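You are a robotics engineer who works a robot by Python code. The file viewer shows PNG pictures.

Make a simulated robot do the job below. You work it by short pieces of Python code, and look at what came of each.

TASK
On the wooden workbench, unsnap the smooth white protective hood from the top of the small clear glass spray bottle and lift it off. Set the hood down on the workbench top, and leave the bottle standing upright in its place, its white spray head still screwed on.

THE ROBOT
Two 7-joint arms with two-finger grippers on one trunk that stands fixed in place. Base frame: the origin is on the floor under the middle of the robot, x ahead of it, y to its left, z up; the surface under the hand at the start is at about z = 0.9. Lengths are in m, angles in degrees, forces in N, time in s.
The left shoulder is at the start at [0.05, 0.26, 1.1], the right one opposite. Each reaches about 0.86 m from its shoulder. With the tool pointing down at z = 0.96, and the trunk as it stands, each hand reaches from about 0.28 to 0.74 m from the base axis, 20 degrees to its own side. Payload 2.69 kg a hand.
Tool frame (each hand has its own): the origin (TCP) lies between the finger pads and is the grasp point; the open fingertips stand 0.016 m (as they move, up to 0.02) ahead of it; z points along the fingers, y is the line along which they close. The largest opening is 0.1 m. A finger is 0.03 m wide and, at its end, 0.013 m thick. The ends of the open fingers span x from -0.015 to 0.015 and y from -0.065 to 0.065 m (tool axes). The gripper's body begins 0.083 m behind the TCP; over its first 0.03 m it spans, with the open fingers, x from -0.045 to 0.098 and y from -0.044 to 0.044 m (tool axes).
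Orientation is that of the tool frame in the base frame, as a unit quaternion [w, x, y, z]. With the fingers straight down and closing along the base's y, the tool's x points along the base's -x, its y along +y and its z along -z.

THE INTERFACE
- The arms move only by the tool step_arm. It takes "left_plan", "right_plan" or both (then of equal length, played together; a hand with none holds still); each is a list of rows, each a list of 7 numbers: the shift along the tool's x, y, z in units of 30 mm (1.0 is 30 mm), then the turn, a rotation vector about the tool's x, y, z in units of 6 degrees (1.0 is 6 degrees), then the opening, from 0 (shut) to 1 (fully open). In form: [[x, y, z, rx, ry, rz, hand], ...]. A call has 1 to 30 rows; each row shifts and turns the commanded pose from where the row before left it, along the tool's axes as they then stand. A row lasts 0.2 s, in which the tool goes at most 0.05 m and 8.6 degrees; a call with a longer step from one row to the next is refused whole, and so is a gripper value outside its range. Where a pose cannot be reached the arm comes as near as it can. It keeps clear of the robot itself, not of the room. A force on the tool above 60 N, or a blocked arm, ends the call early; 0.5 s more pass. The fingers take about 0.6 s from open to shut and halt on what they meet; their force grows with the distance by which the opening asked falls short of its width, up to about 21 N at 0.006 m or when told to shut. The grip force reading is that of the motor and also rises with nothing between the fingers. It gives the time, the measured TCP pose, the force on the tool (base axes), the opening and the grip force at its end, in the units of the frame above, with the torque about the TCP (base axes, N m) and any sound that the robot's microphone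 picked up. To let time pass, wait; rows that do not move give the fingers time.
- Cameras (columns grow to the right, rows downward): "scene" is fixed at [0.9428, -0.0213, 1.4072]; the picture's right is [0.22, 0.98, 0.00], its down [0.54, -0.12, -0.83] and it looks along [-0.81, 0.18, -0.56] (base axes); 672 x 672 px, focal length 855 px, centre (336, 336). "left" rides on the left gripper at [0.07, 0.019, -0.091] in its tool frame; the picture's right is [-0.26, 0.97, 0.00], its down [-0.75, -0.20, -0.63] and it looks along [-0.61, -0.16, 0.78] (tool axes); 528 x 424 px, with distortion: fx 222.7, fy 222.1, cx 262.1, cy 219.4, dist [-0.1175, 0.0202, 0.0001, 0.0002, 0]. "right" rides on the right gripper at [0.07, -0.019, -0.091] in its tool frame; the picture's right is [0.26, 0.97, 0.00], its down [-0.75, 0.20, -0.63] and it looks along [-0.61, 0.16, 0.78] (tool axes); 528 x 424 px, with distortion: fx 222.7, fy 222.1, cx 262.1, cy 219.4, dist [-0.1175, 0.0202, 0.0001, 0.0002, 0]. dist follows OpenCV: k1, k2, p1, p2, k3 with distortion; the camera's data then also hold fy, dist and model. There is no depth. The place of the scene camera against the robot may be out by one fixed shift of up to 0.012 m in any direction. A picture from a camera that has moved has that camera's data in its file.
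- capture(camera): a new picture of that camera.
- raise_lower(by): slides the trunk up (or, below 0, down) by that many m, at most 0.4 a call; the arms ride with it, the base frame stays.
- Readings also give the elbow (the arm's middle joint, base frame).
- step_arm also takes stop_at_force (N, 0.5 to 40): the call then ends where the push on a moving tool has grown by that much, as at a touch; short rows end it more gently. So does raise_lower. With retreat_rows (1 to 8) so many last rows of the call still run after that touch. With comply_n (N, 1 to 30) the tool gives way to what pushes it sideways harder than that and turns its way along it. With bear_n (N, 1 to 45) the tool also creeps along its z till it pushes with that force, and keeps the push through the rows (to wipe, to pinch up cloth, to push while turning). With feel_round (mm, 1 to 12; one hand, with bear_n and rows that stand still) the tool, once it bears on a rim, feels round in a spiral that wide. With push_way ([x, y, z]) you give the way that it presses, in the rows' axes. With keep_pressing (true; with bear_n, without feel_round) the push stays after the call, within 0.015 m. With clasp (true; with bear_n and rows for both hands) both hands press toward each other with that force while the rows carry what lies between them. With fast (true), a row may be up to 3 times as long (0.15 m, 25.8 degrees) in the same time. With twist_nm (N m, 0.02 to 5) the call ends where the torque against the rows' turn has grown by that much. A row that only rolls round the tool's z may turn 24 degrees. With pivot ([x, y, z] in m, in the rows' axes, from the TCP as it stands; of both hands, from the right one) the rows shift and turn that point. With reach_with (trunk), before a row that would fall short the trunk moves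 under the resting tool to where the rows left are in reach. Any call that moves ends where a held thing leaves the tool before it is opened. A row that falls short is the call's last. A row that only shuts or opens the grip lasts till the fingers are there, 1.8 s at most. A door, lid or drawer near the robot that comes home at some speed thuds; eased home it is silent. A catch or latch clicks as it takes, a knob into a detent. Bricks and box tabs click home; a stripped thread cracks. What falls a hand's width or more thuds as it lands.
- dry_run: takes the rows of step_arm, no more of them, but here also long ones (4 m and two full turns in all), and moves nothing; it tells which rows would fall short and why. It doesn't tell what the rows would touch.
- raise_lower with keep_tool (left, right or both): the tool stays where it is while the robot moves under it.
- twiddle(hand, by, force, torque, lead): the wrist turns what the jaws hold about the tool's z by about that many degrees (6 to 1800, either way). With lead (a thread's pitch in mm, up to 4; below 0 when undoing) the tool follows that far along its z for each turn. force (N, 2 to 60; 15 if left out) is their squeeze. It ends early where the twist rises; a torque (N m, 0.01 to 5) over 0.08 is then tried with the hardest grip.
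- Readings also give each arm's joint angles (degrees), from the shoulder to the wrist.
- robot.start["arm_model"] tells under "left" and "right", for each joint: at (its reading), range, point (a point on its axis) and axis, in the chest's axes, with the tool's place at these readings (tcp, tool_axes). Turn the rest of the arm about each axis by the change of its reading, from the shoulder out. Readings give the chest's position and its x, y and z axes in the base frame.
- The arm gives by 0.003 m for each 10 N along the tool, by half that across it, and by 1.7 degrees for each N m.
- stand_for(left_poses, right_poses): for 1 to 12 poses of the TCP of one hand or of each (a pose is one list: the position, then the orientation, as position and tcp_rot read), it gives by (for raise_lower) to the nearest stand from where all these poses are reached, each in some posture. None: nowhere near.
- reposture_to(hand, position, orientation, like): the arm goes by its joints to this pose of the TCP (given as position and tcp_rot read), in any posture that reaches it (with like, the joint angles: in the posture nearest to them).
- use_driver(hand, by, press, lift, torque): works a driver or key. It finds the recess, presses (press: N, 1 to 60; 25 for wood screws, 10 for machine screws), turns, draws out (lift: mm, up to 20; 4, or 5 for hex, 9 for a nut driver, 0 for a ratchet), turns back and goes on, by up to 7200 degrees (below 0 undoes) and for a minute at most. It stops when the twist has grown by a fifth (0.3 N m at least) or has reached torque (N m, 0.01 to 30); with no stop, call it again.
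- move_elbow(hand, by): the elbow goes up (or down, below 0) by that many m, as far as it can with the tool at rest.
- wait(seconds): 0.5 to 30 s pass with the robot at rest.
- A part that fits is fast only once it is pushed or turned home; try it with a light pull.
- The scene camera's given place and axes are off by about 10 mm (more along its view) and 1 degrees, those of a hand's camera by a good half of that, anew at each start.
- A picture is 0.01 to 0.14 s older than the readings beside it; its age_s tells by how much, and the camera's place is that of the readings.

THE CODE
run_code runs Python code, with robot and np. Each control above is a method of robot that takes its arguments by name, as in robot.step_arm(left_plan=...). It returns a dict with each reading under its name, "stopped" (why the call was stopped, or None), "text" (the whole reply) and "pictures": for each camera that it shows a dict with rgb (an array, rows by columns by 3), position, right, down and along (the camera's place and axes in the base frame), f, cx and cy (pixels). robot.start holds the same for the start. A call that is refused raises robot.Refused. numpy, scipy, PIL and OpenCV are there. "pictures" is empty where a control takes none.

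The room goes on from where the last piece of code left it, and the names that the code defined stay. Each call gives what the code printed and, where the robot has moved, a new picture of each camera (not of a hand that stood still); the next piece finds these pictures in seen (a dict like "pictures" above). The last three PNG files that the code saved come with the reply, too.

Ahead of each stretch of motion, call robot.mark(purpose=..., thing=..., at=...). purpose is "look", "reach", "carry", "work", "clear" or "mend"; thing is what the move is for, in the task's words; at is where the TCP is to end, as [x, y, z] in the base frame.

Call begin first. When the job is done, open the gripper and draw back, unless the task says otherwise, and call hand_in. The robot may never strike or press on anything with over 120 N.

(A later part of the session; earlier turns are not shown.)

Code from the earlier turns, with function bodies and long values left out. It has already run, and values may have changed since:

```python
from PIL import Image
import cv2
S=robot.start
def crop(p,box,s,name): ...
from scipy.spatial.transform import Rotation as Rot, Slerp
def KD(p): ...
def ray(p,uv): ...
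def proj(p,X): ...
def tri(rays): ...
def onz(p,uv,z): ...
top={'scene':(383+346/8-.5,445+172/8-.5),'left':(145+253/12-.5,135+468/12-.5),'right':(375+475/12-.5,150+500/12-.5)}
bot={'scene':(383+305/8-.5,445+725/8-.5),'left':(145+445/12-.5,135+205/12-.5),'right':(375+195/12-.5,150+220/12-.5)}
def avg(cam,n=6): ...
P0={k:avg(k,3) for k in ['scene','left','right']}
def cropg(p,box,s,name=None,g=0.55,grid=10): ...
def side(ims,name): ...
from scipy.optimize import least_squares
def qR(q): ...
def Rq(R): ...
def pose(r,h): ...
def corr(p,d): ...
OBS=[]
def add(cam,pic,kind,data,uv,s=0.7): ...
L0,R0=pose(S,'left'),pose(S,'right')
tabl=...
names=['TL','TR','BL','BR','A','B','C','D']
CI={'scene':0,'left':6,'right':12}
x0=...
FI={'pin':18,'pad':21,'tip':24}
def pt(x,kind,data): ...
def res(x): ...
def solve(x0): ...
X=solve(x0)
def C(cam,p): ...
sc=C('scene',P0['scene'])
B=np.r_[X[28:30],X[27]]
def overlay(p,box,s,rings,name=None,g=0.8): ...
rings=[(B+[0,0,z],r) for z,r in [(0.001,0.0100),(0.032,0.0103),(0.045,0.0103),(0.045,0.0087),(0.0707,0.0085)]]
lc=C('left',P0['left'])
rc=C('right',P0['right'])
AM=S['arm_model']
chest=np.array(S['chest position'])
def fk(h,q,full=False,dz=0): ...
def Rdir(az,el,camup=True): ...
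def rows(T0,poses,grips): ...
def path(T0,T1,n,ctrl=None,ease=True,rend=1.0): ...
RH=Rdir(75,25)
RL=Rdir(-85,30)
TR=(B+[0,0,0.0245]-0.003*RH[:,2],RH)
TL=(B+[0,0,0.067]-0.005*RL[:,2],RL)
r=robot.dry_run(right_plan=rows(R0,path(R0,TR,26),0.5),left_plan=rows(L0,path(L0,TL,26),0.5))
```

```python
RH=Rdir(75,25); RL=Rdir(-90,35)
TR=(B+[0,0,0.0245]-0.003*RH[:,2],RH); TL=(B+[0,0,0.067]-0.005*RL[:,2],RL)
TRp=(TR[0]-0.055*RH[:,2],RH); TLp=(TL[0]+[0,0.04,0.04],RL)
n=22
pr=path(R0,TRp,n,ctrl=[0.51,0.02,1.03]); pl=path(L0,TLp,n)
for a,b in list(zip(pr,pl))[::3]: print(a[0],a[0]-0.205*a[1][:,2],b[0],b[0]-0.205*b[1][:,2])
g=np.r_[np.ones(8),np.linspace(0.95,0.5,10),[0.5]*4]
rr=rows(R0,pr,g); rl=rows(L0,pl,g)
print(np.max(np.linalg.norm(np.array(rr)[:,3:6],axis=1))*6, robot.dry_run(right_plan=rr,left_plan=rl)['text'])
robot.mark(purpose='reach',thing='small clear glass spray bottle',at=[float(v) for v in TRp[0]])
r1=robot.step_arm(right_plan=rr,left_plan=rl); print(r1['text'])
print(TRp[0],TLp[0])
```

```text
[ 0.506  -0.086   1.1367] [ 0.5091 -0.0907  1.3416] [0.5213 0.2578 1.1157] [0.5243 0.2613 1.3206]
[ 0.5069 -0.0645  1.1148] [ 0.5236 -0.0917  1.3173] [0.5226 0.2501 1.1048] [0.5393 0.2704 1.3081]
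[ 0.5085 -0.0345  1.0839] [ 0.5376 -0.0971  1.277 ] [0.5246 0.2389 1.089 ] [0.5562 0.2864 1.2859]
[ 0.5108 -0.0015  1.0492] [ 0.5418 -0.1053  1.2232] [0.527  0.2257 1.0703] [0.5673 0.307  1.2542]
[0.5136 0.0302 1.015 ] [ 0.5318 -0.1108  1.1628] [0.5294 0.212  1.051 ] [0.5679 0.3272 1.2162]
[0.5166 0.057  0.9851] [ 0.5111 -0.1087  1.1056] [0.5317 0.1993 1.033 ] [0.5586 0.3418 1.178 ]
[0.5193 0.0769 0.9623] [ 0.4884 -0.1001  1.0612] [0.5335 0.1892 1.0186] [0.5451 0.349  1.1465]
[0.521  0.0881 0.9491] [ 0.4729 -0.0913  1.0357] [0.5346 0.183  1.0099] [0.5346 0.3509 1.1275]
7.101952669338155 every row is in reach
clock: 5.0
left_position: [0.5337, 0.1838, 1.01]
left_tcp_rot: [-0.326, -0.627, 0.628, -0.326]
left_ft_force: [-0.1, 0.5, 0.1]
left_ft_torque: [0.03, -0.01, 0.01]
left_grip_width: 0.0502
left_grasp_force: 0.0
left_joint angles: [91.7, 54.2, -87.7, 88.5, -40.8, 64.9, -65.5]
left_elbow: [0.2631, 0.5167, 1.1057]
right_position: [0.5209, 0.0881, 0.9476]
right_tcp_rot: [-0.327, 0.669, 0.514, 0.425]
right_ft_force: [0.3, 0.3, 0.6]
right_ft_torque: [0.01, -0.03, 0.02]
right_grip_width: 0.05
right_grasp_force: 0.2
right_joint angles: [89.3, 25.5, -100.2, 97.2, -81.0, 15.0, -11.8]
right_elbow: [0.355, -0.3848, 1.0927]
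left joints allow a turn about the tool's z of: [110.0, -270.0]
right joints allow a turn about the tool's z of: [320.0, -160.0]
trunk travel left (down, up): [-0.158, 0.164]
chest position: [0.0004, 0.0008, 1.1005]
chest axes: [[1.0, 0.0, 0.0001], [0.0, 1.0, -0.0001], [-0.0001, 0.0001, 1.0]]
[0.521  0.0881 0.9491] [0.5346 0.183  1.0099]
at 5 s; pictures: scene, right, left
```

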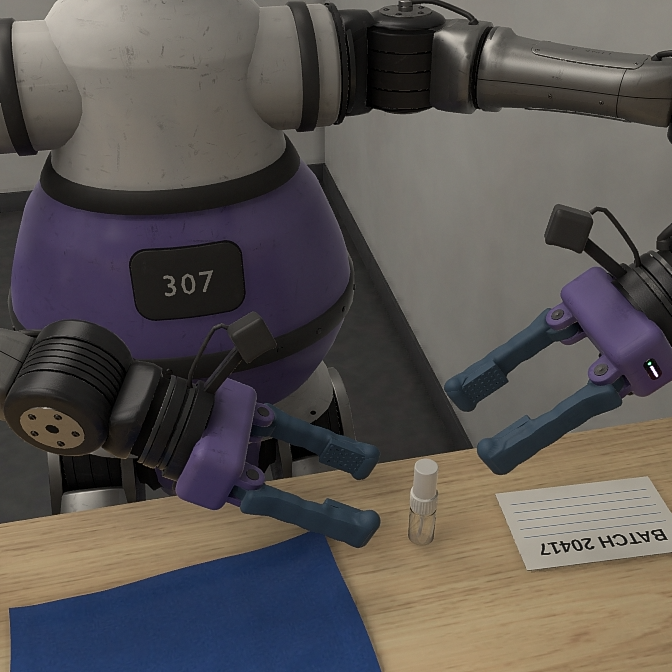

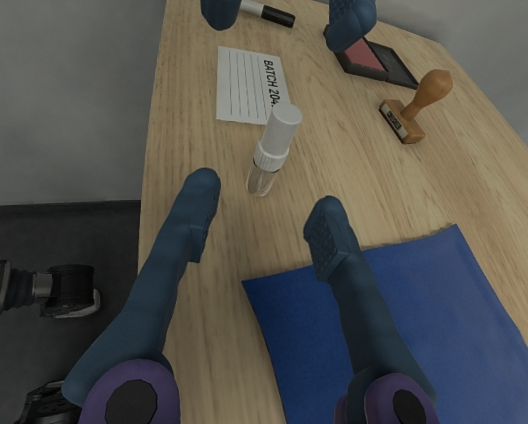

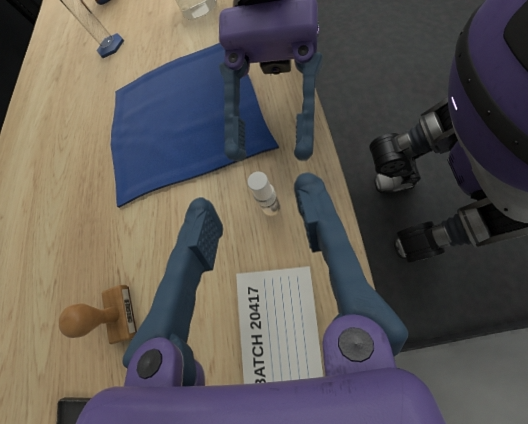

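```python
P1={k:avg(k,3) for k in ['scene','left','right']}
R1,L1=pose(r1,'right'),pose(r1,'left')
def brings(B): return [(B+[0,0,z],r) for z,r in [(0.001,0.0097),(0.032,0.0099),(0.046,0.0099),(0.0705,0.0081)]]
side([overlay(C('right',P1['right']),(205,35,325,205),6,brings(B)),overlay(C('left',P1['left']),(225,130,325,290),6,brings(B))],'a.png')
cropg(P1['scene'],(220,290,640,560),3,'b.png')
for c in ['left','right']:
    print(c,{n:proj(C(c,P1[c]),pt(X,'t',n))[0]+.5 for n in names})
for T in [R1,L1]:
    for sy in [-1,1]: print((proj(sc,pt(X,'f',('pin',1,sy,T)))[0]+.5-[220,290])*3)
```

```text
left {'TL': array([310.1319, 267.8731]), 'TR': array([326.4688, 405.9853]), 'BL': array([236.911 , 275.1795]), 'BR': array([246.6042, 405.9686]), 'A': array([280.5123, 148.4221]), 'B': array([238.5943,  38.4797]), 'C': array([119.3071, 207.8693]), 'D': array([117.9488,  92.8381])}
right {'TL': array([214.5719, 122.3824]), 'TR': array([216.9472,  49.809 ]), 'BL': array([293.9129, 131.4553]), 'BR': array([277.2179,  60.5564]), 'A': array([236.7571, 283.0231]), 'B': array([1021.2772, 4397.8998]), 'C': array([451.7613, 227.2204]), 'D': array([721.539 , 593.8147])}
[136.1857 365.3551]
[104.1025 553.5441]
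[1142.5377  239.2933]
[1014.336    73.8728]
at 5 s; pictures: a.png, b.png
```

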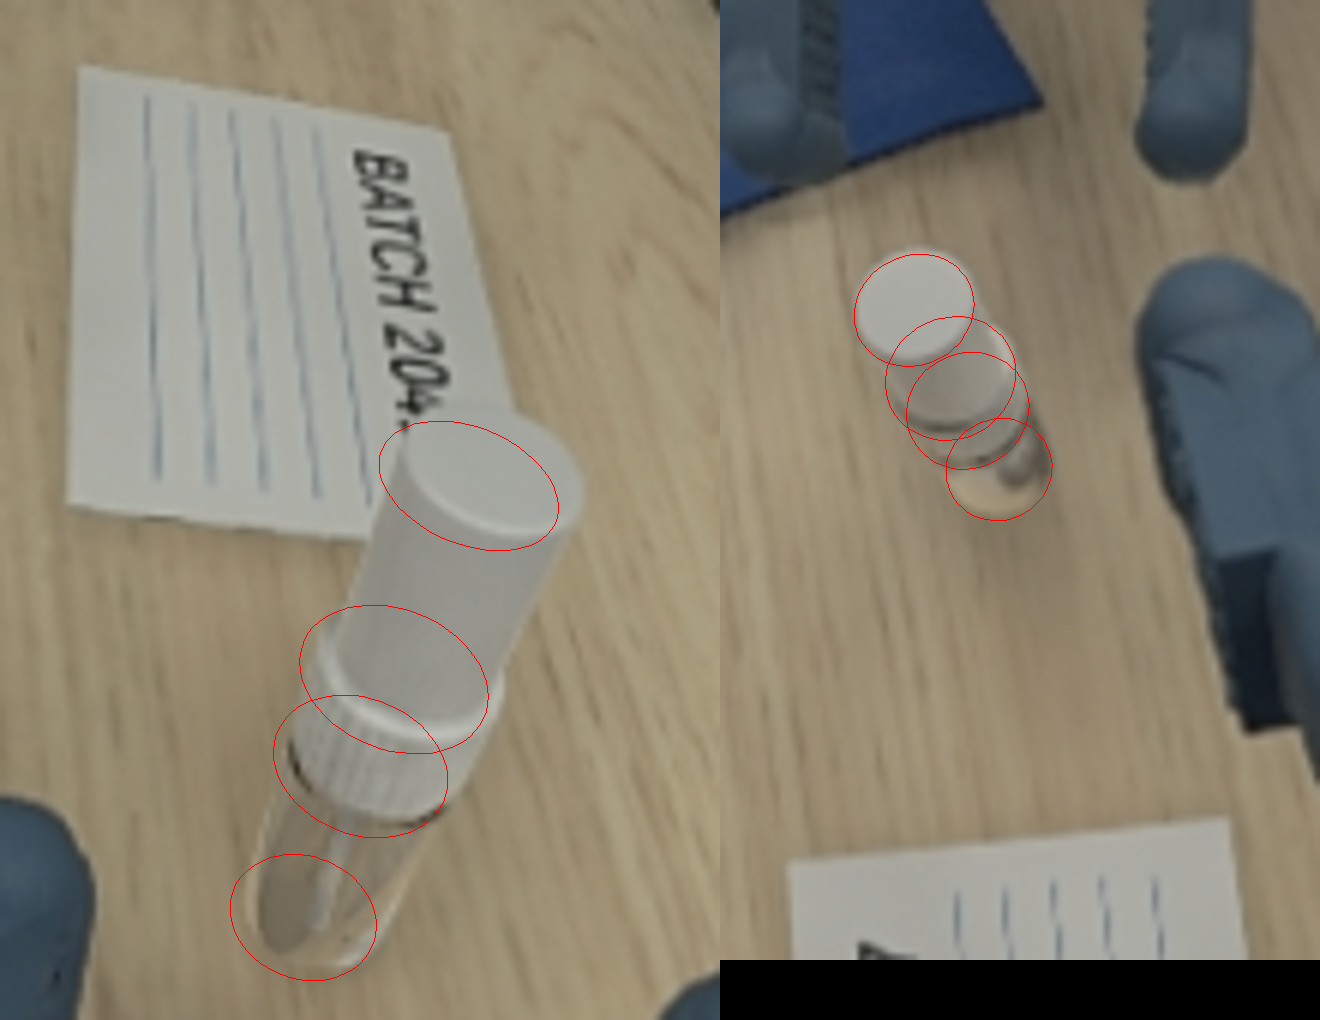

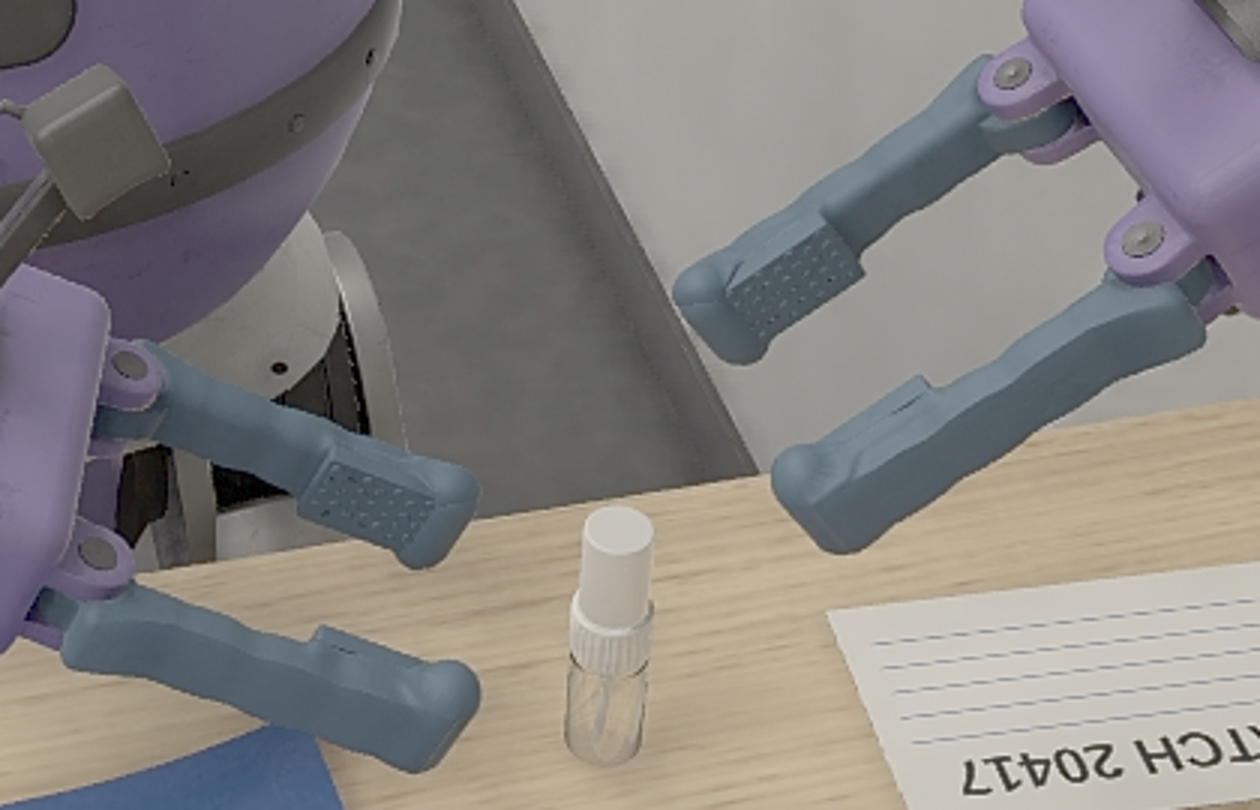

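```python
add('right',P1['right'],'b','top',(205+494/6,35+469/6),0.4)
add('right',P1['right'],'b','bot',(205+321/6,35+905/6),1.2)
add('left',P1['left'],'b','top',(225+195/6,130+304/6),0.4)
add('left',P1['left'],'b','bot',(225+279/6,130+466/6),1.0)
for n,uv in dict(TL=(205+66/6,35+504/6),TR=(205+79/6,35+65/6),BR=(205+447/6,35+132/6)).items(): add('right',P1['right'],'t',n,uv,0.5)
for n,uv in dict(A=(241,281),C=(457,224)).items(): add('right',P1['right'],'t',n,uv,1.5)
for n,uv in dict(TL=(225+509/6,130+818/6),BL=(225+67/6,130+862/6)).items(): add('left',P1['left'],'t',n,uv,0.5)
for n,uv in dict(A=(225+326/6,130+102/6),C=(117.5,207),D=(115.5,91)).items(): add('left',P1['left'],'t',n,uv,1.2)
for T,sy,uv in [(R1,-1,(129,366)),(R1,1,(97,552)),(L1,-1,(1141,239)),(L1,1,(1012,74))]:
    add('scene',P1['scene'],'f',('pin',1,sy,T),(220+uv[0]/3,290+uv[1]/3),0.7)
add('left',P1['left'],'f',('pin',1,1,R1),(233.5,58.5),1);add('left',P1['left'],'f',('pin',1,-1,R1),(303,51),1)
X=solve(X); print(np.round(res(X),1))
B=np.r_[X[28:30],X[27]]; sc=C('scene',P1['scene'])
side([overlay(C('right',P1['right']),(205,35,325,205),6,brings(B)),overlay(C('left',P1['left']),(225,130,325,290),6,brings(B))],'a.png')
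print('bottle in right tool',R1[1].T@(B+[0,0,0.0245]-R1[0]))
```

```text
cost 33.82871227251581 162
[[ 0.0093  0.0163  0.0073 -0.0205 -0.007   0.0007]
 [ 0.0012 -0.0044 -0.0101 -0.0073  0.0144  0.0011]
 [-0.0018 -0.0051  0.0088 -0.0109  0.0078  0.0102]]
[[ 0.012   0.032  -0.0754]
 [ 0.0103  0.0432 -0.0214]
 [ 0.0086  0.0583  0.0084]]
tablez,bx,by,h [0.9023 0.5353 0.1389 0.0698] [0.0005 0.0003 0.0002 0.0004]
[ 0.3  0.   0.3 -0.3  0.9 -0.   0.4  0.2  0.1 -0.   0.4  0.2  0.9  0.1
  0.4 -0.4  0.6  0.   0.5 -0.3  0.7 -0.4  1.1 -0.1  0.   0.4  0.9  0.7
  0.4 -0.1  0.1 -0.  -0.5  0.4 -0.4  0.5 -0.8  0.6 -0.7 -1.1 -0.5 -0.3
 -0.1 -0.  -0.2 -0.5 -0.4 -0.5 -0.1  0.6 -0.5 -0.8  0.   1.   0.2  0.9
 -0.3  0.2  0.  -0.3  0.7  0.5  0.3  0.5 -0.1 -0.2  0.4 -1.2  0.7  0.4
  0.4  0.1  1.4  0.2  0.7 -0.1 -0.4  0.3 -0.4  0.1  0.2 -0.1 -0.2 -1.2
 -0.4 -0.  -0.3 -0.2 -0.6  0.5 -0.3 -1.1  1.1  0.4 -0.1  0.1 -0.1  0.2
  1.   0.6 -1.5 -0.4 -0.7 -0.7 -2.8 -0.5 -0.8 -0.8 -0.   0.2  0.   0.1
 -0.7  0.3 -0.7 -0.1 -1.8  0.9 -0.8  0.4 -0.5  0.3 -0.1 -0.1 -0.4  0.1
  0.3  0.2  2.1 -0.4  1.5  0.6  0.5  0.   0.9 -0.2 -0.6 -0.5  0.3 -0.6
  0.9  1.6  0.5 -1.4 -0.5  0.   0.2 -0.9 -1.3 -0.8  1.6  0.1 -0.4 -1.
  1.1 -1.2  0.9  1.1  0.1  0.3 -0.6  0.2]
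bottle in right tool [0.0035 0.0009 0.0566]
at 5 s; pictures: a.png
```

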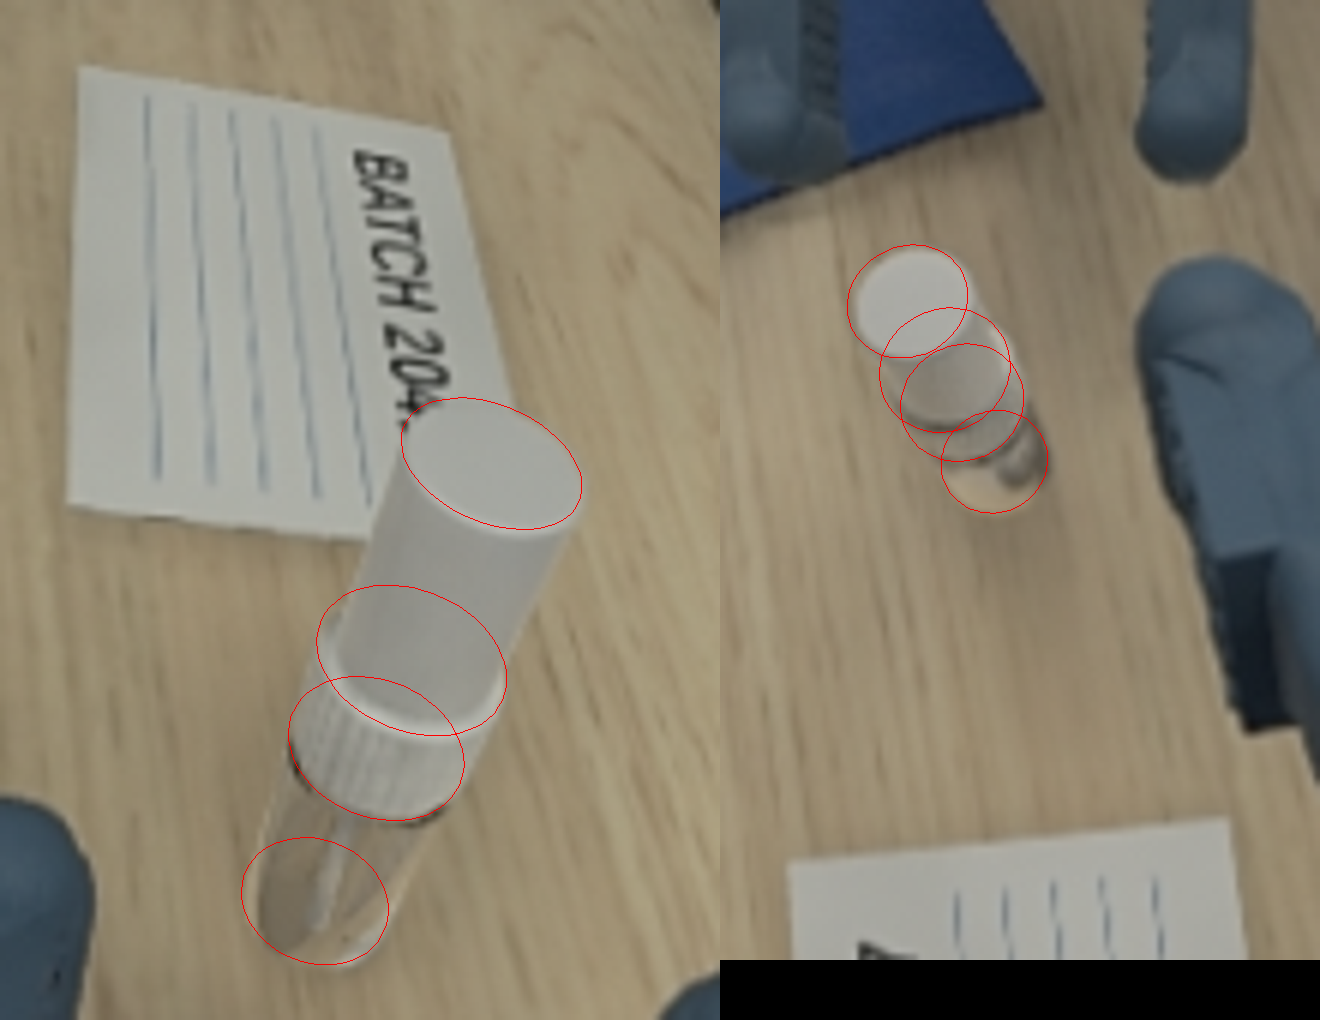

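```python
def brief(r):
    print('stopped',r['stopped'])
    for h in ['left','right']:
        print(h,[r[h+k] for k in ['_position','_tcp_rot','_ft_force','_ft_torque','_grip_width','_grasp_force','_elbow']])
    for l in r['text'].split('\n'):
        if not l.startswith(('left','right','trunk','chest')): print(l)
TR=(np.array([B[0],B[1]+0.0005,0.927]),RH)
robot.mark(purpose='reach',thing='small clear glass spray bottle',at=[float(v) for v in TR[0]])
ps=path(R1,TR,7)+[TR]*6
g=[0.5,0.5,0.5,0.46,0.42,0.38,0.34,0.30,0.25,0.21,0.17,0.10,0.10]
r2=robot.step_arm(right_plan=rows(R1,ps,g)); brief(r2); print(TR[0])
```

```text
stopped None
left [[0.5337, 0.1835, 1.0099], [-0.326, -0.627, 0.628, -0.326], [0.9, -0.4, 0.1], [0.03, 0.0, 0.0], 0.0502, 0.2, [0.2631, 0.5167, 1.1057]]
right [[0.5361, 0.1386, 0.9284], [-0.327, 0.67, 0.512, 0.426], [0.1, -0.3, 0.9], [0.0, 0.01, -0.01], 0.0125, 6.9, [0.3733, -0.3335, 1.0769]]
clock: 8.2
[0.5353 0.1394 0.927 ]
at 8 s; pictures: scene, right
```

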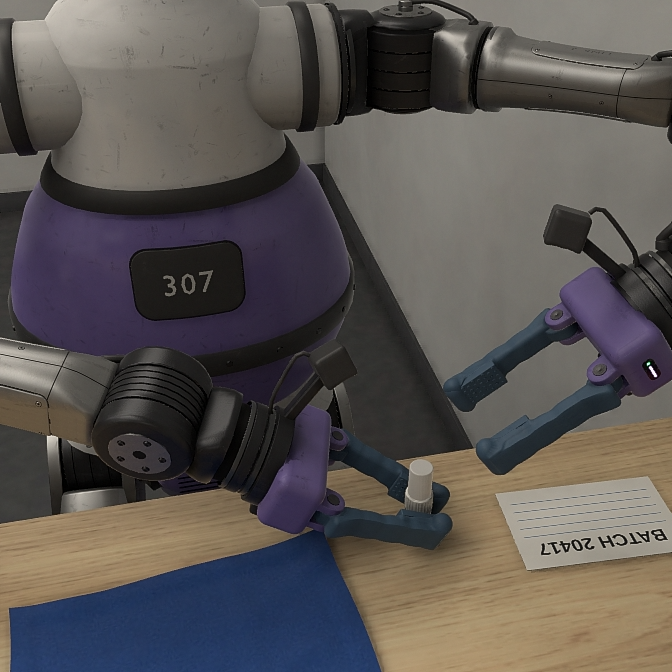

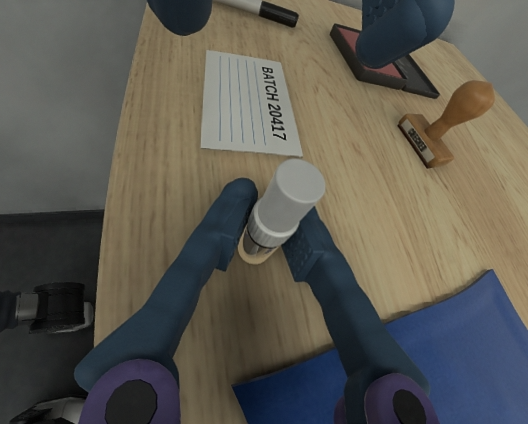

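```python
P2={k:avg(k,3) for k in ['scene','left','right']}
side([overlay(C('right',P2['right']),(205,145,345,295),5,brings(B)),overlay(C('left',P2['left']),(215,130,315,255),6,brings(B))],'a.png')
overlay(C('scene',P2['scene']),(363,445,463,555),8,brings(B),'b.png')
```

```text
at 8 s; pictures: a.png, b.png
```

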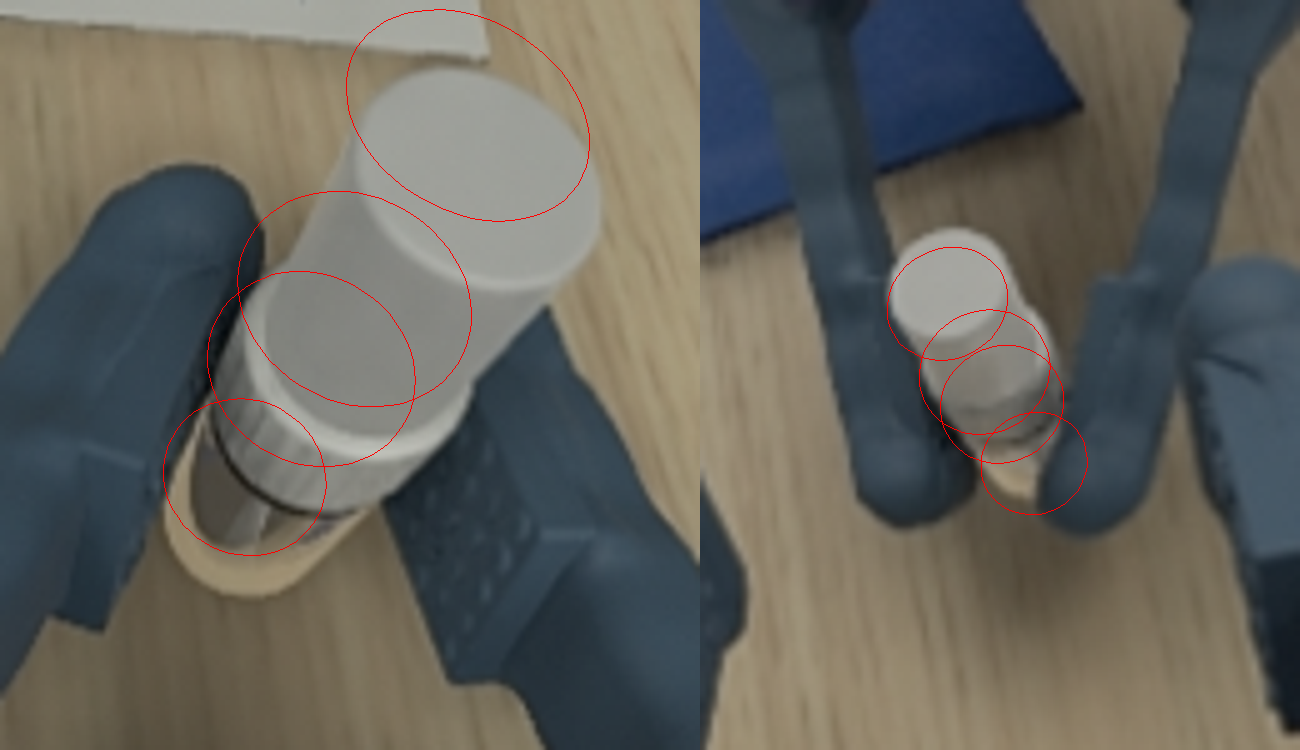

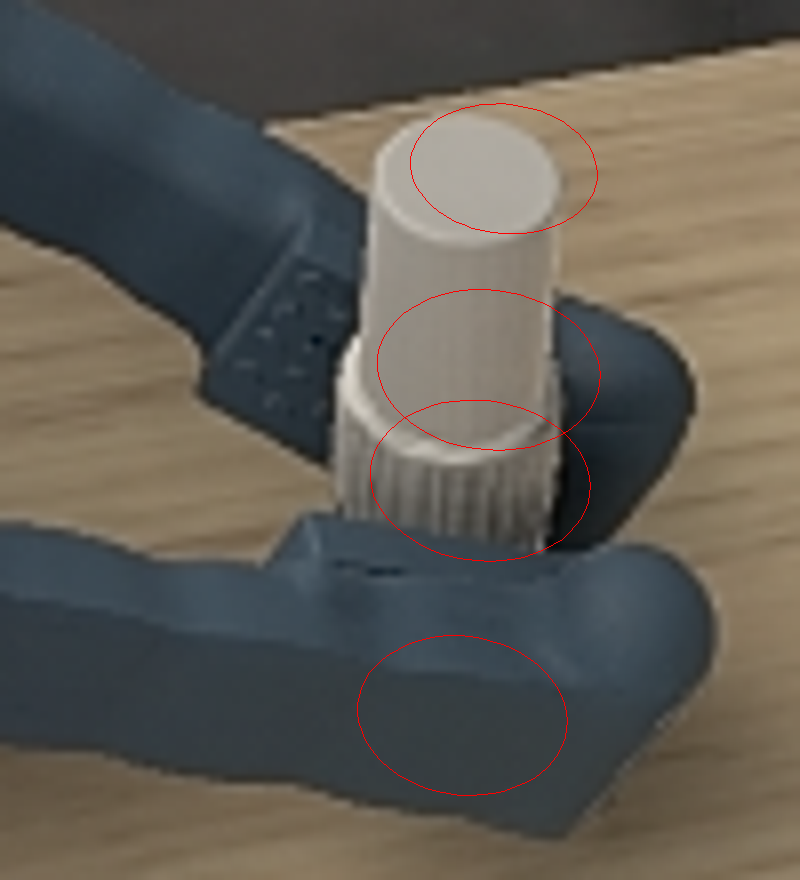

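```python
def rr_(c,P,uv): return ray(C(c,P[c]),np.array(uv)-.5)
t2=tri([rr_('right',P2,(205+478/5,145+179/5)),rr_('left',P2,(215+251/6,130+283/6)),rr_('scene',P2,(363+466/8,445+181/8))]); print(t2)
print(tri([rr_('left',P2,(215+251/6,130+283/6)),rr_('scene',P2,(363+466/8,445+181/8))]))
print('foot',onz(C('right',P2['right']),(205+246/5-.5,145+519/5-.5),B[2]+0.001),'top by right',onz(C('right',P2['right']),(205+478/5-.5,145+179/5-.5),B[2]+0.07),'top by left',onz(C('left',P2['left']),(215+251/6-.5,130+283/6-.5),B[2]+0.07))
```

```text
(array([0.5349, 0.1352, 0.9713]), [0.0007, 0.0004, 0.0004])
(array([0.5346, 0.1356, 0.9714]), [0.0002, 0.0002])
foot [0.5345 0.1336 0.9033] top by right [0.5348 0.1341 0.9723] top by left [0.5344 0.1359 0.9723]
at 8 s; pictures: none, as the robot has not moved
```

```python
TL=(np.array([0.5348,0.1305,0.970]),RL)
robot.mark(purpose='reach',thing='smooth white protective hood',at=[float(v) for v in TL[0]])
ps=path(TLp,TL,8,ctrl=[0.5347,0.150,0.982])
g=[0.5,0.5,0.5,0.46,0.42,0.38,0.34,0.30]
r3=robot.step_arm(left_plan=rows(TLp,ps,g),right_plan=[[0,0,0,0,0,0,0.0]]*8); brief(r3)
P3={k:avg(k,2) for k in ['scene','left','right']}
B2=np.array([0.5347,0.1350,0.9018])
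side([overlay(C('right',P3['right']),(205,105,375,295),4,brings(B2)),overlay(C('left',P3['left']),(195,150,345,340),4,brings(B2))],'a.png')
overlay(C('scene',P3['scene']),(353,415,503,555),6,brings(B2),'b.png')
```

```text
stopped None
left [[0.5342, 0.1321, 0.9703], [-0.327, -0.627, 0.628, -0.325], [-0.5, 0.2, 0.0], [-0.01, -0.04, 0.01], 0.0301, 0.1, [0.2842, 0.4952, 1.0958]]
right [[0.536, 0.1387, 0.9283], [-0.327, 0.67, 0.512, 0.426], [0.6, 0.0, -0.1], [0.01, 0.02, -0.03], 0.0125, 20.5, [0.3704, -0.328, 1.0819]]
clock: 10.1
at 10 s; pictures: scene, left, a.png, b.png
```

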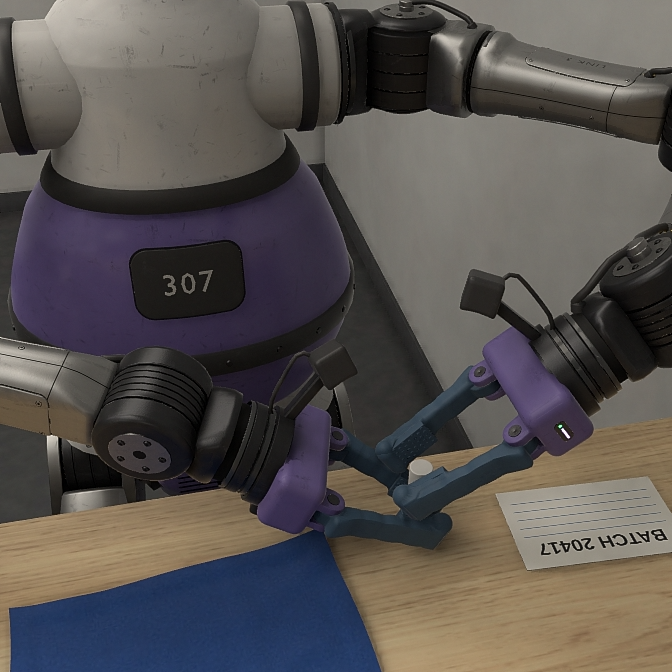

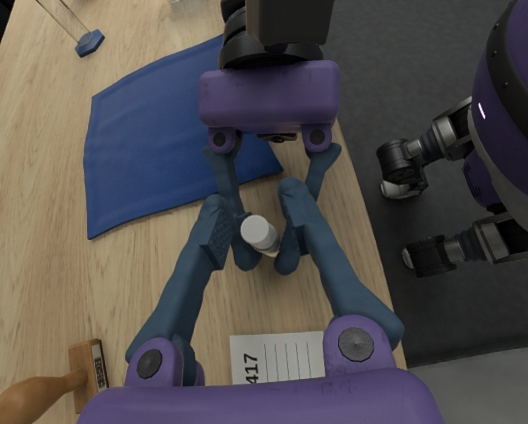

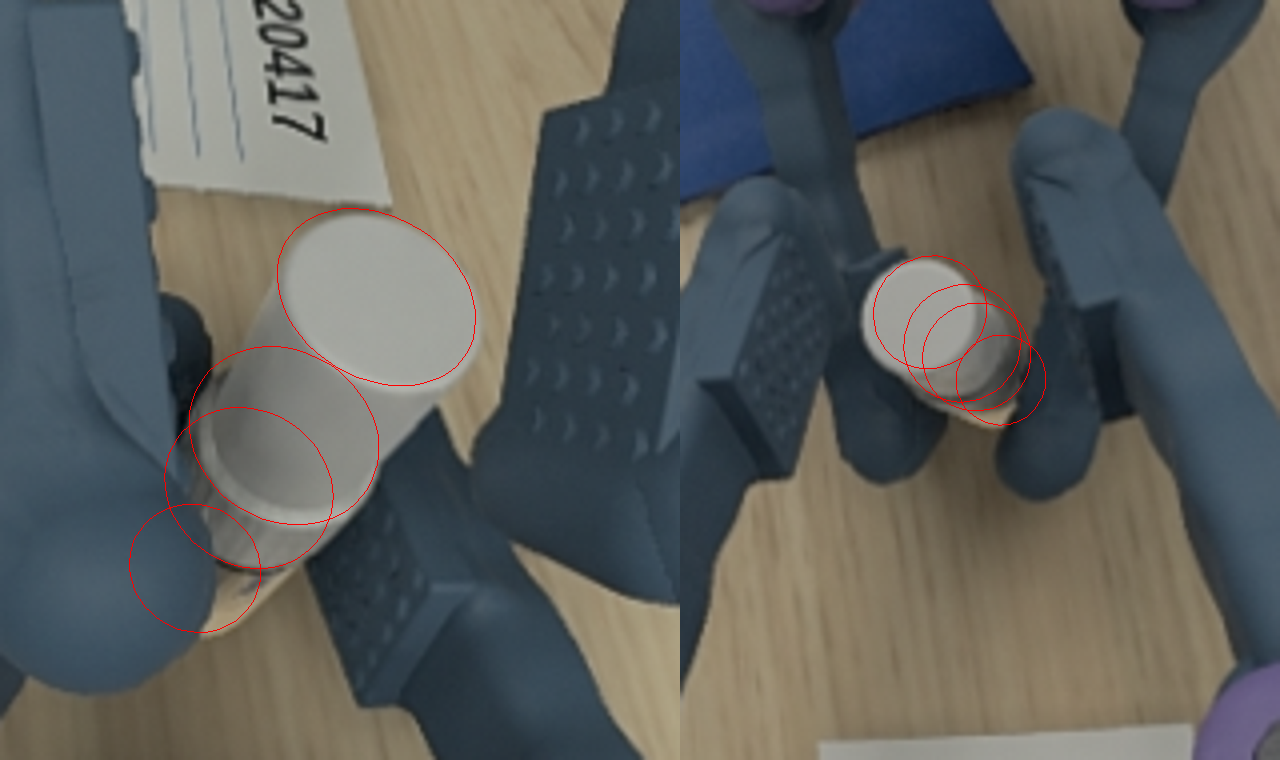

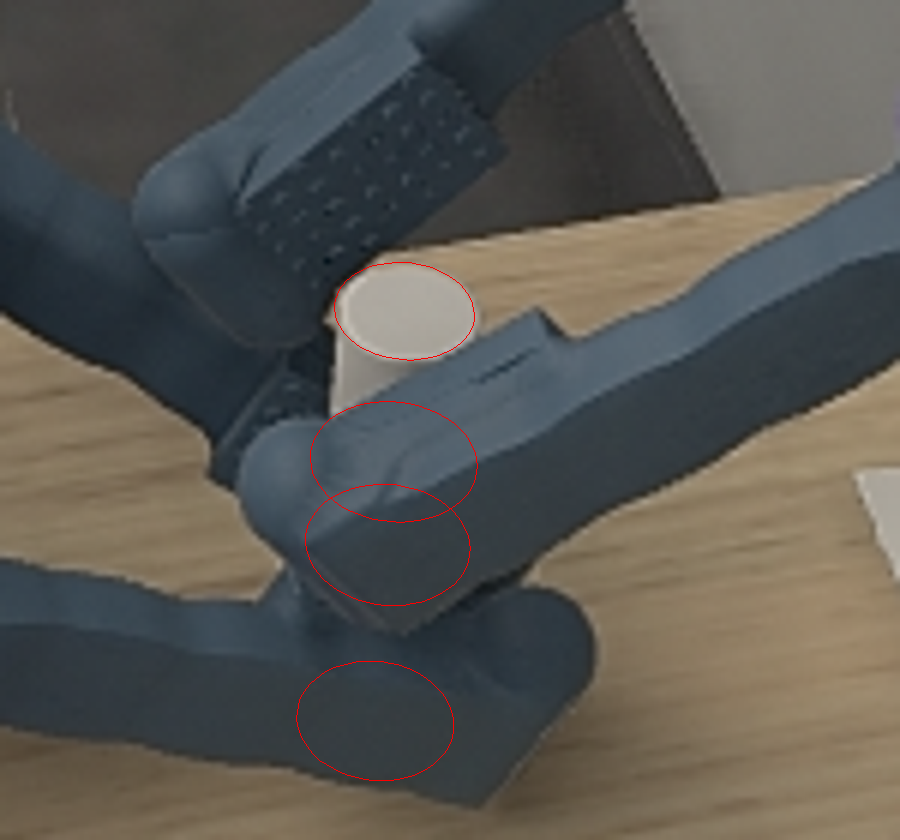

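```python
TL2=(TL[0]+[0.0012,-0.001,0.0],RL)
robot.mark(purpose='reach',thing='smooth white protective hood',at=[float(v) for v in TL2[0]])
ps=path(TL,TL2,2,ease=False)+[TL2]*4
g=[0.24,0.18,0.13,0.09,0.0,0.0]
r4=robot.step_arm(left_plan=rows(TL,ps,g)); brief(r4)
P4={k:avg(k,2) for k in ['scene','left','right']}
side([overlay(C('right',P4['right']),(205,105,375,295),4,brings(B2)),overlay(C('left',P4['left']),(195,150,345,340),4,brings(B2))],'a.png')
overlay(C('scene',P4['scene']),(353,415,503,555),6,brings(B2),'b.png')
```

```text
stopped None
left [[0.5341, 0.1301, 0.9695], [-0.327, -0.627, 0.628, -0.325], [-1.0, -1.0, 0.1], [-0.03, 0.0, -0.04], 0.0101, 20.7, [0.2852, 0.4953, 1.097]]
right [[0.5359, 0.1389, 0.9284], [-0.327, 0.67, 0.512, 0.426], [0.0, 0.8, 0.2], [-0.01, -0.01, -0.01], 0.0125, 20.2, [0.3704, -0.328, 1.0819]]
clock: 12.3
at 12 s; pictures: scene, left, a.png, b.png
```

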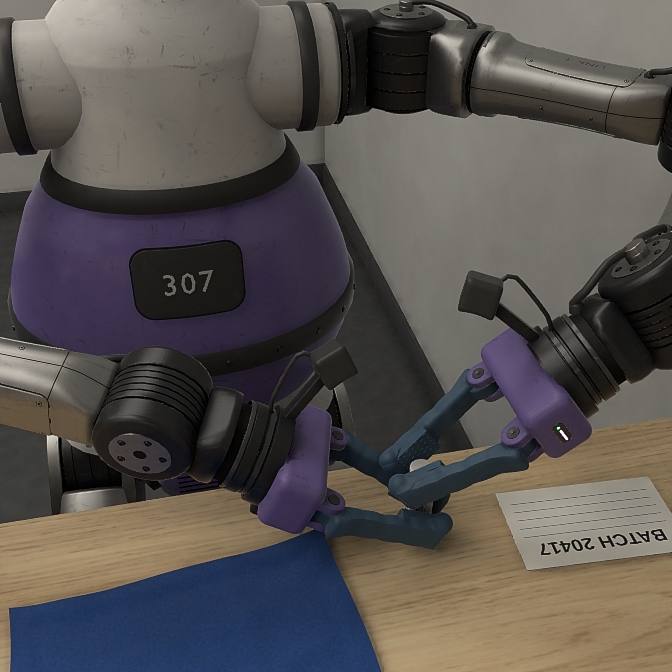

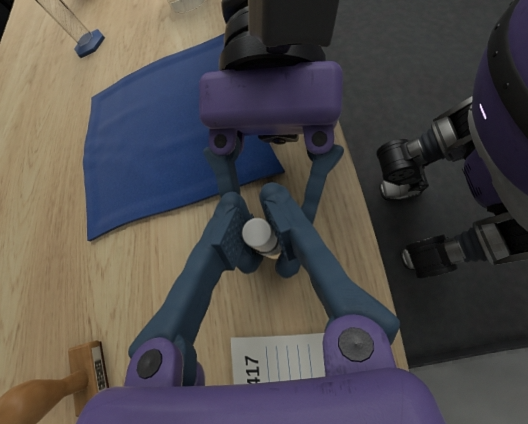

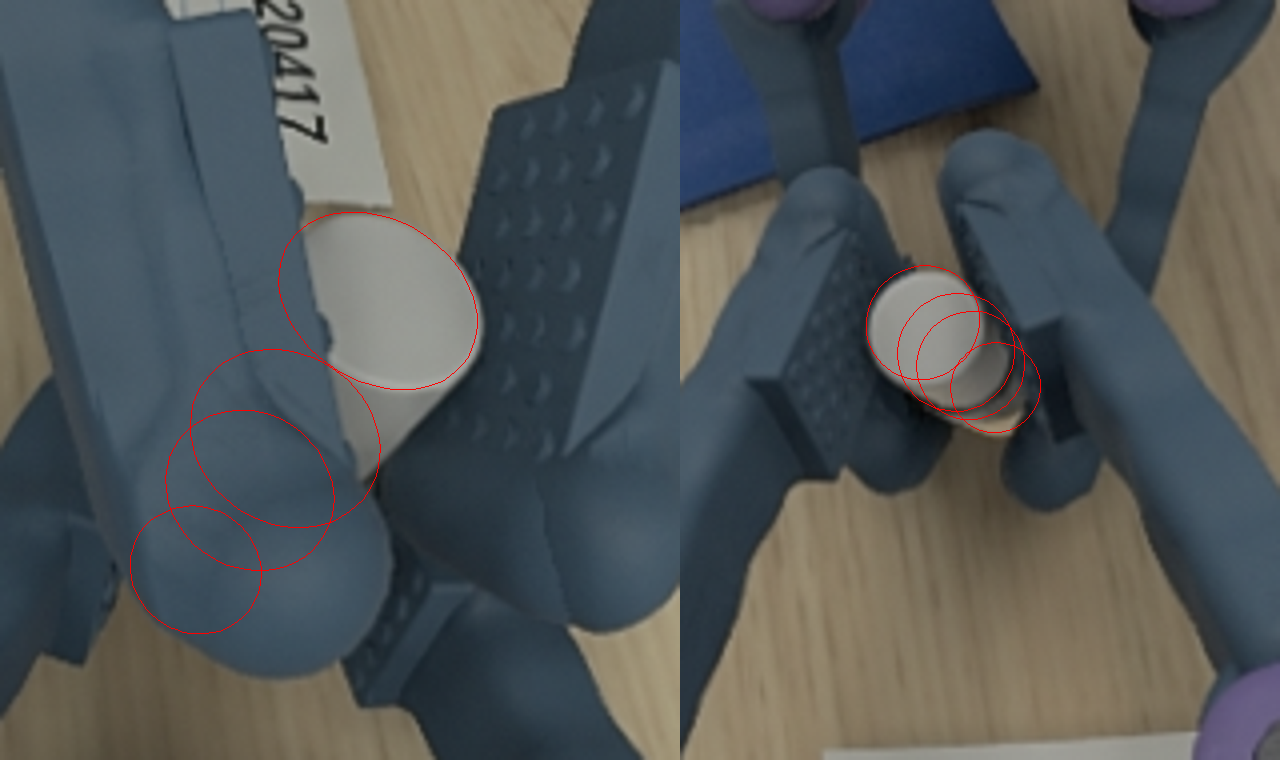

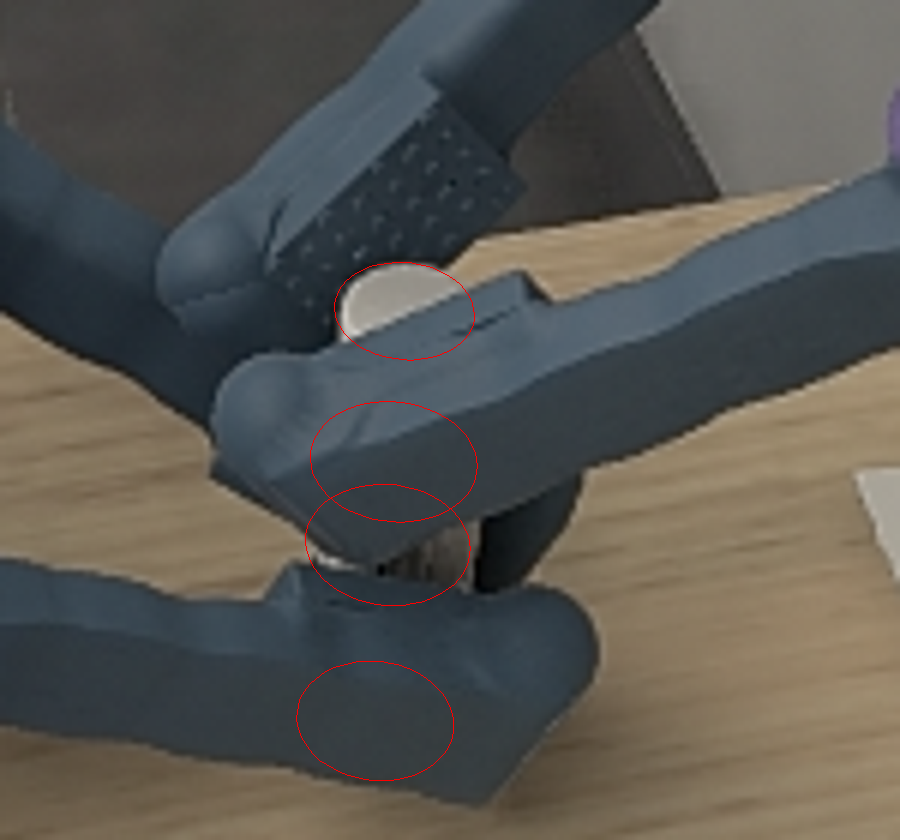

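```python
TL3=(TL2[0]+[0,0,0.012],RL)
robot.mark(purpose='work',thing='smooth white protective hood',at=[float(v) for v in TL3[0]])
r5=robot.step_arm(left_plan=rows(TL2,path(TL2,TL3,7,ease=False),0.0)); brief(r5)
P5={k:avg(k,2) for k in ['scene','left','right']}
side([overlay(C('right',P5['right']),(205,105,375,295),4,brings(B2)),overlay(C('left',P5['left']),(195,150,345,340),4,brings(B2))],'a.png')
overlay(C('scene',P5['scene']),(353,415,503,555),6,brings(B2),'b.png')
```

```text
stopped None
left [[0.5348, 0.1304, 0.9833], [0.326, 0.628, -0.628, 0.325], [-0.5, -0.3, -0.7], [0.03, 0.03, 0.01], 0.0101, 0.2, [0.2842, 0.4969, 1.1]]
right [[0.536, 0.1387, 0.9284], [-0.327, 0.67, 0.512, 0.426], [-1.2, 0.2, 0.0], [-0.01, 0.0, 0.0], 0.0125, 20.0, [0.3704, -0.328, 1.0819]]
clock: 14.1
heard: pop
at 14 s; pictures: scene, left, a.png, b.png
```

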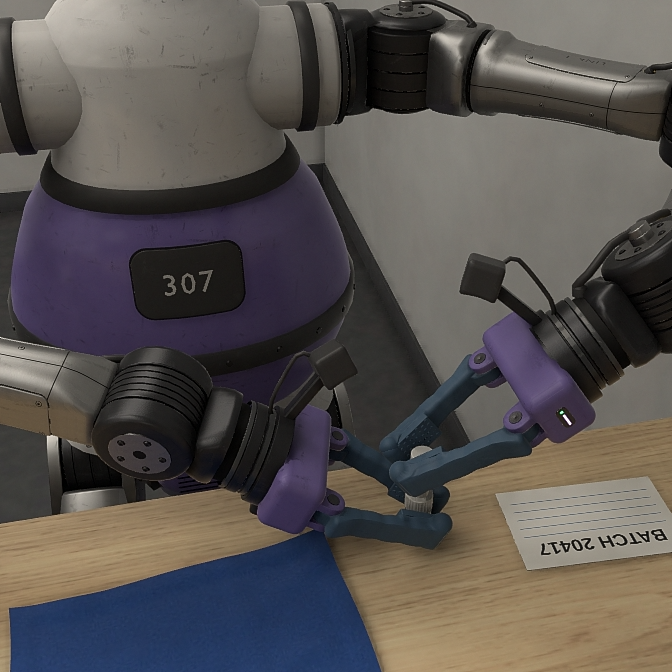

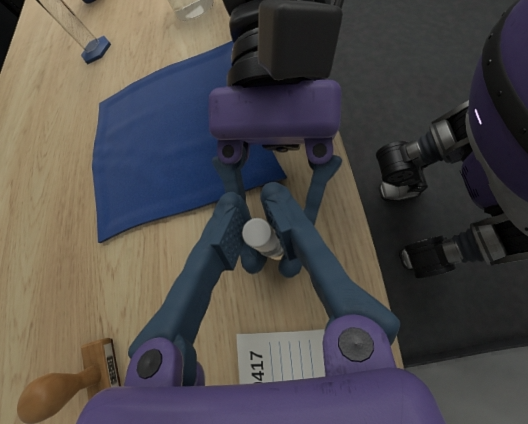

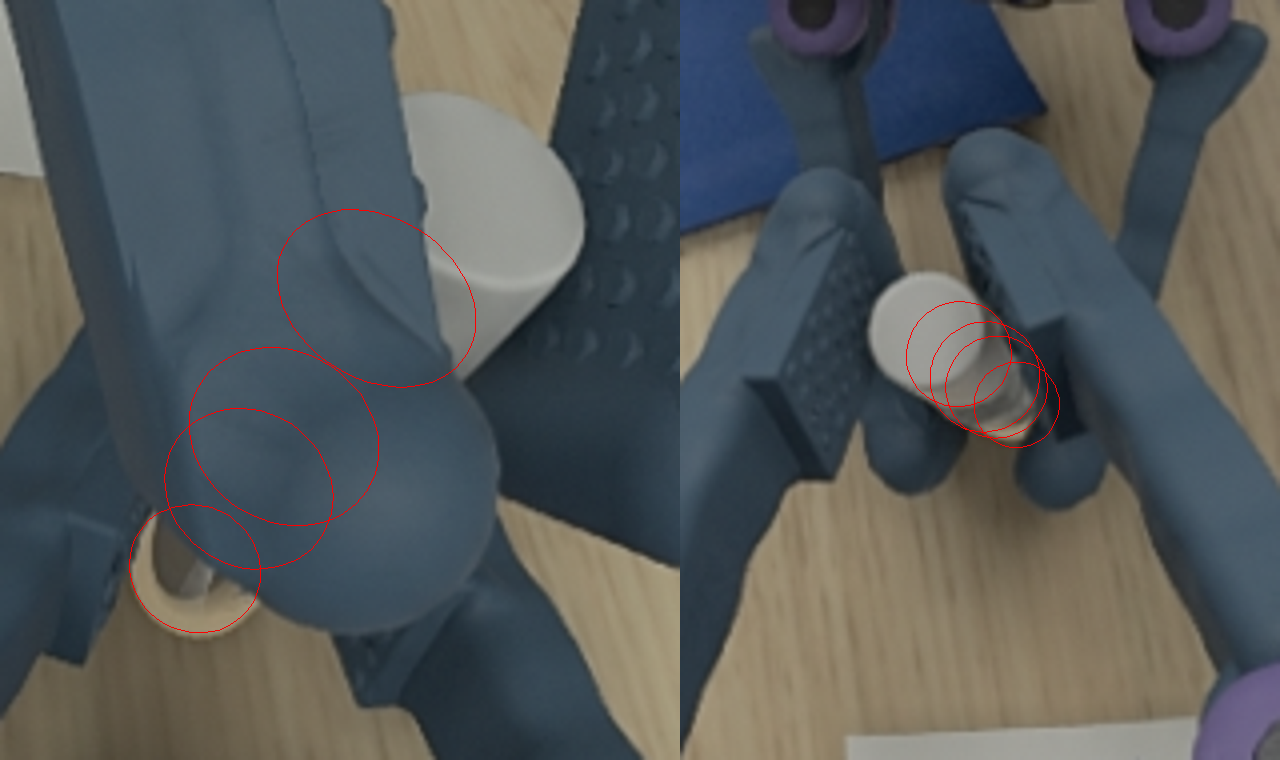

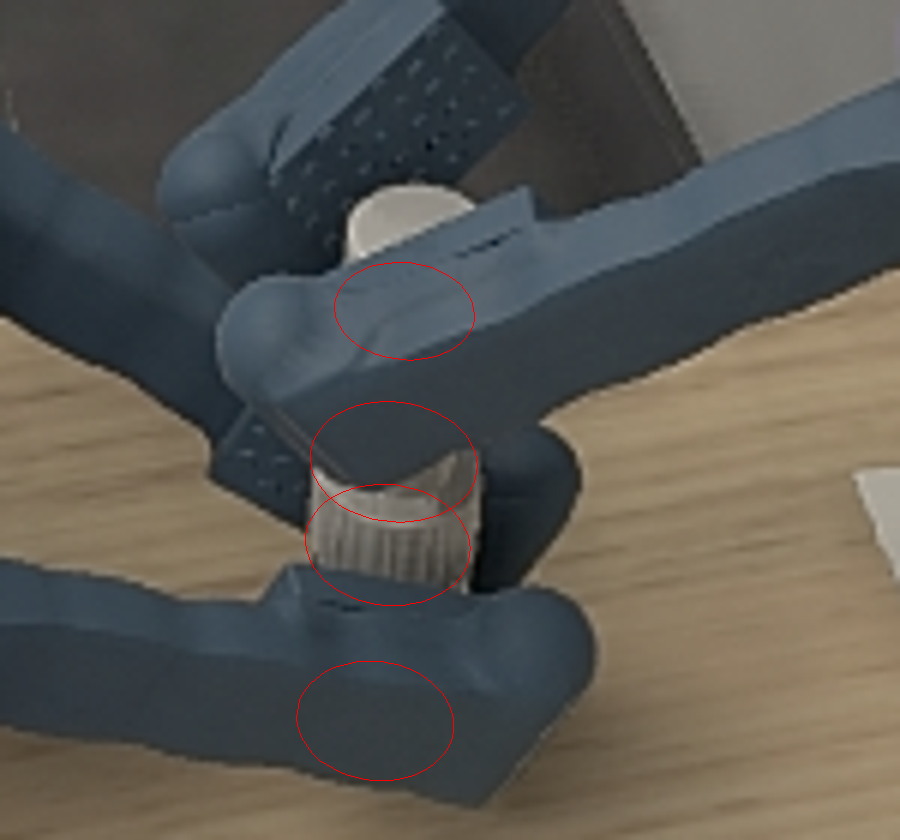

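```python
TL4=(TL2[0]+[0,0,0.038],RL)
robot.mark(purpose='work',thing='smooth white protective hood',at=[float(v) for v in TL4[0]])
r6=robot.step_arm(left_plan=rows(TL3,path(TL3,TL4,5),0.0)); brief(r6)
P6={k:avg(k,2) for k in ['scene','left','right']}
side([overlay(C('right',P6['right']),(205,105,375,295),4,brings(B2)),overlay(C('left',P6['left']),(195,150,345,340),4,[])],'a.png')
overlay(C('scene',P6['scene']),(353,395,503,555),6,[],'b.png')
```

```text
stopped None
left [[0.5354, 0.1295, 1.0087], [-0.327, -0.627, 0.628, -0.325], [-0.1, -0.5, -0.2], [0.04, 0.02, -0.01], 0.0093, 19.7, [0.2805, 0.4958, 1.1118]]
right [[0.536, 0.1386, 0.9284], [-0.327, 0.67, 0.512, 0.426], [-0.4, -0.2, -0.1], [0.0, -0.01, -0.02], 0.0125, 20.3, [0.3704, -0.328, 1.0819]]
clock: 15.5
at 15 s; pictures: scene, left, a.png, b.png
```

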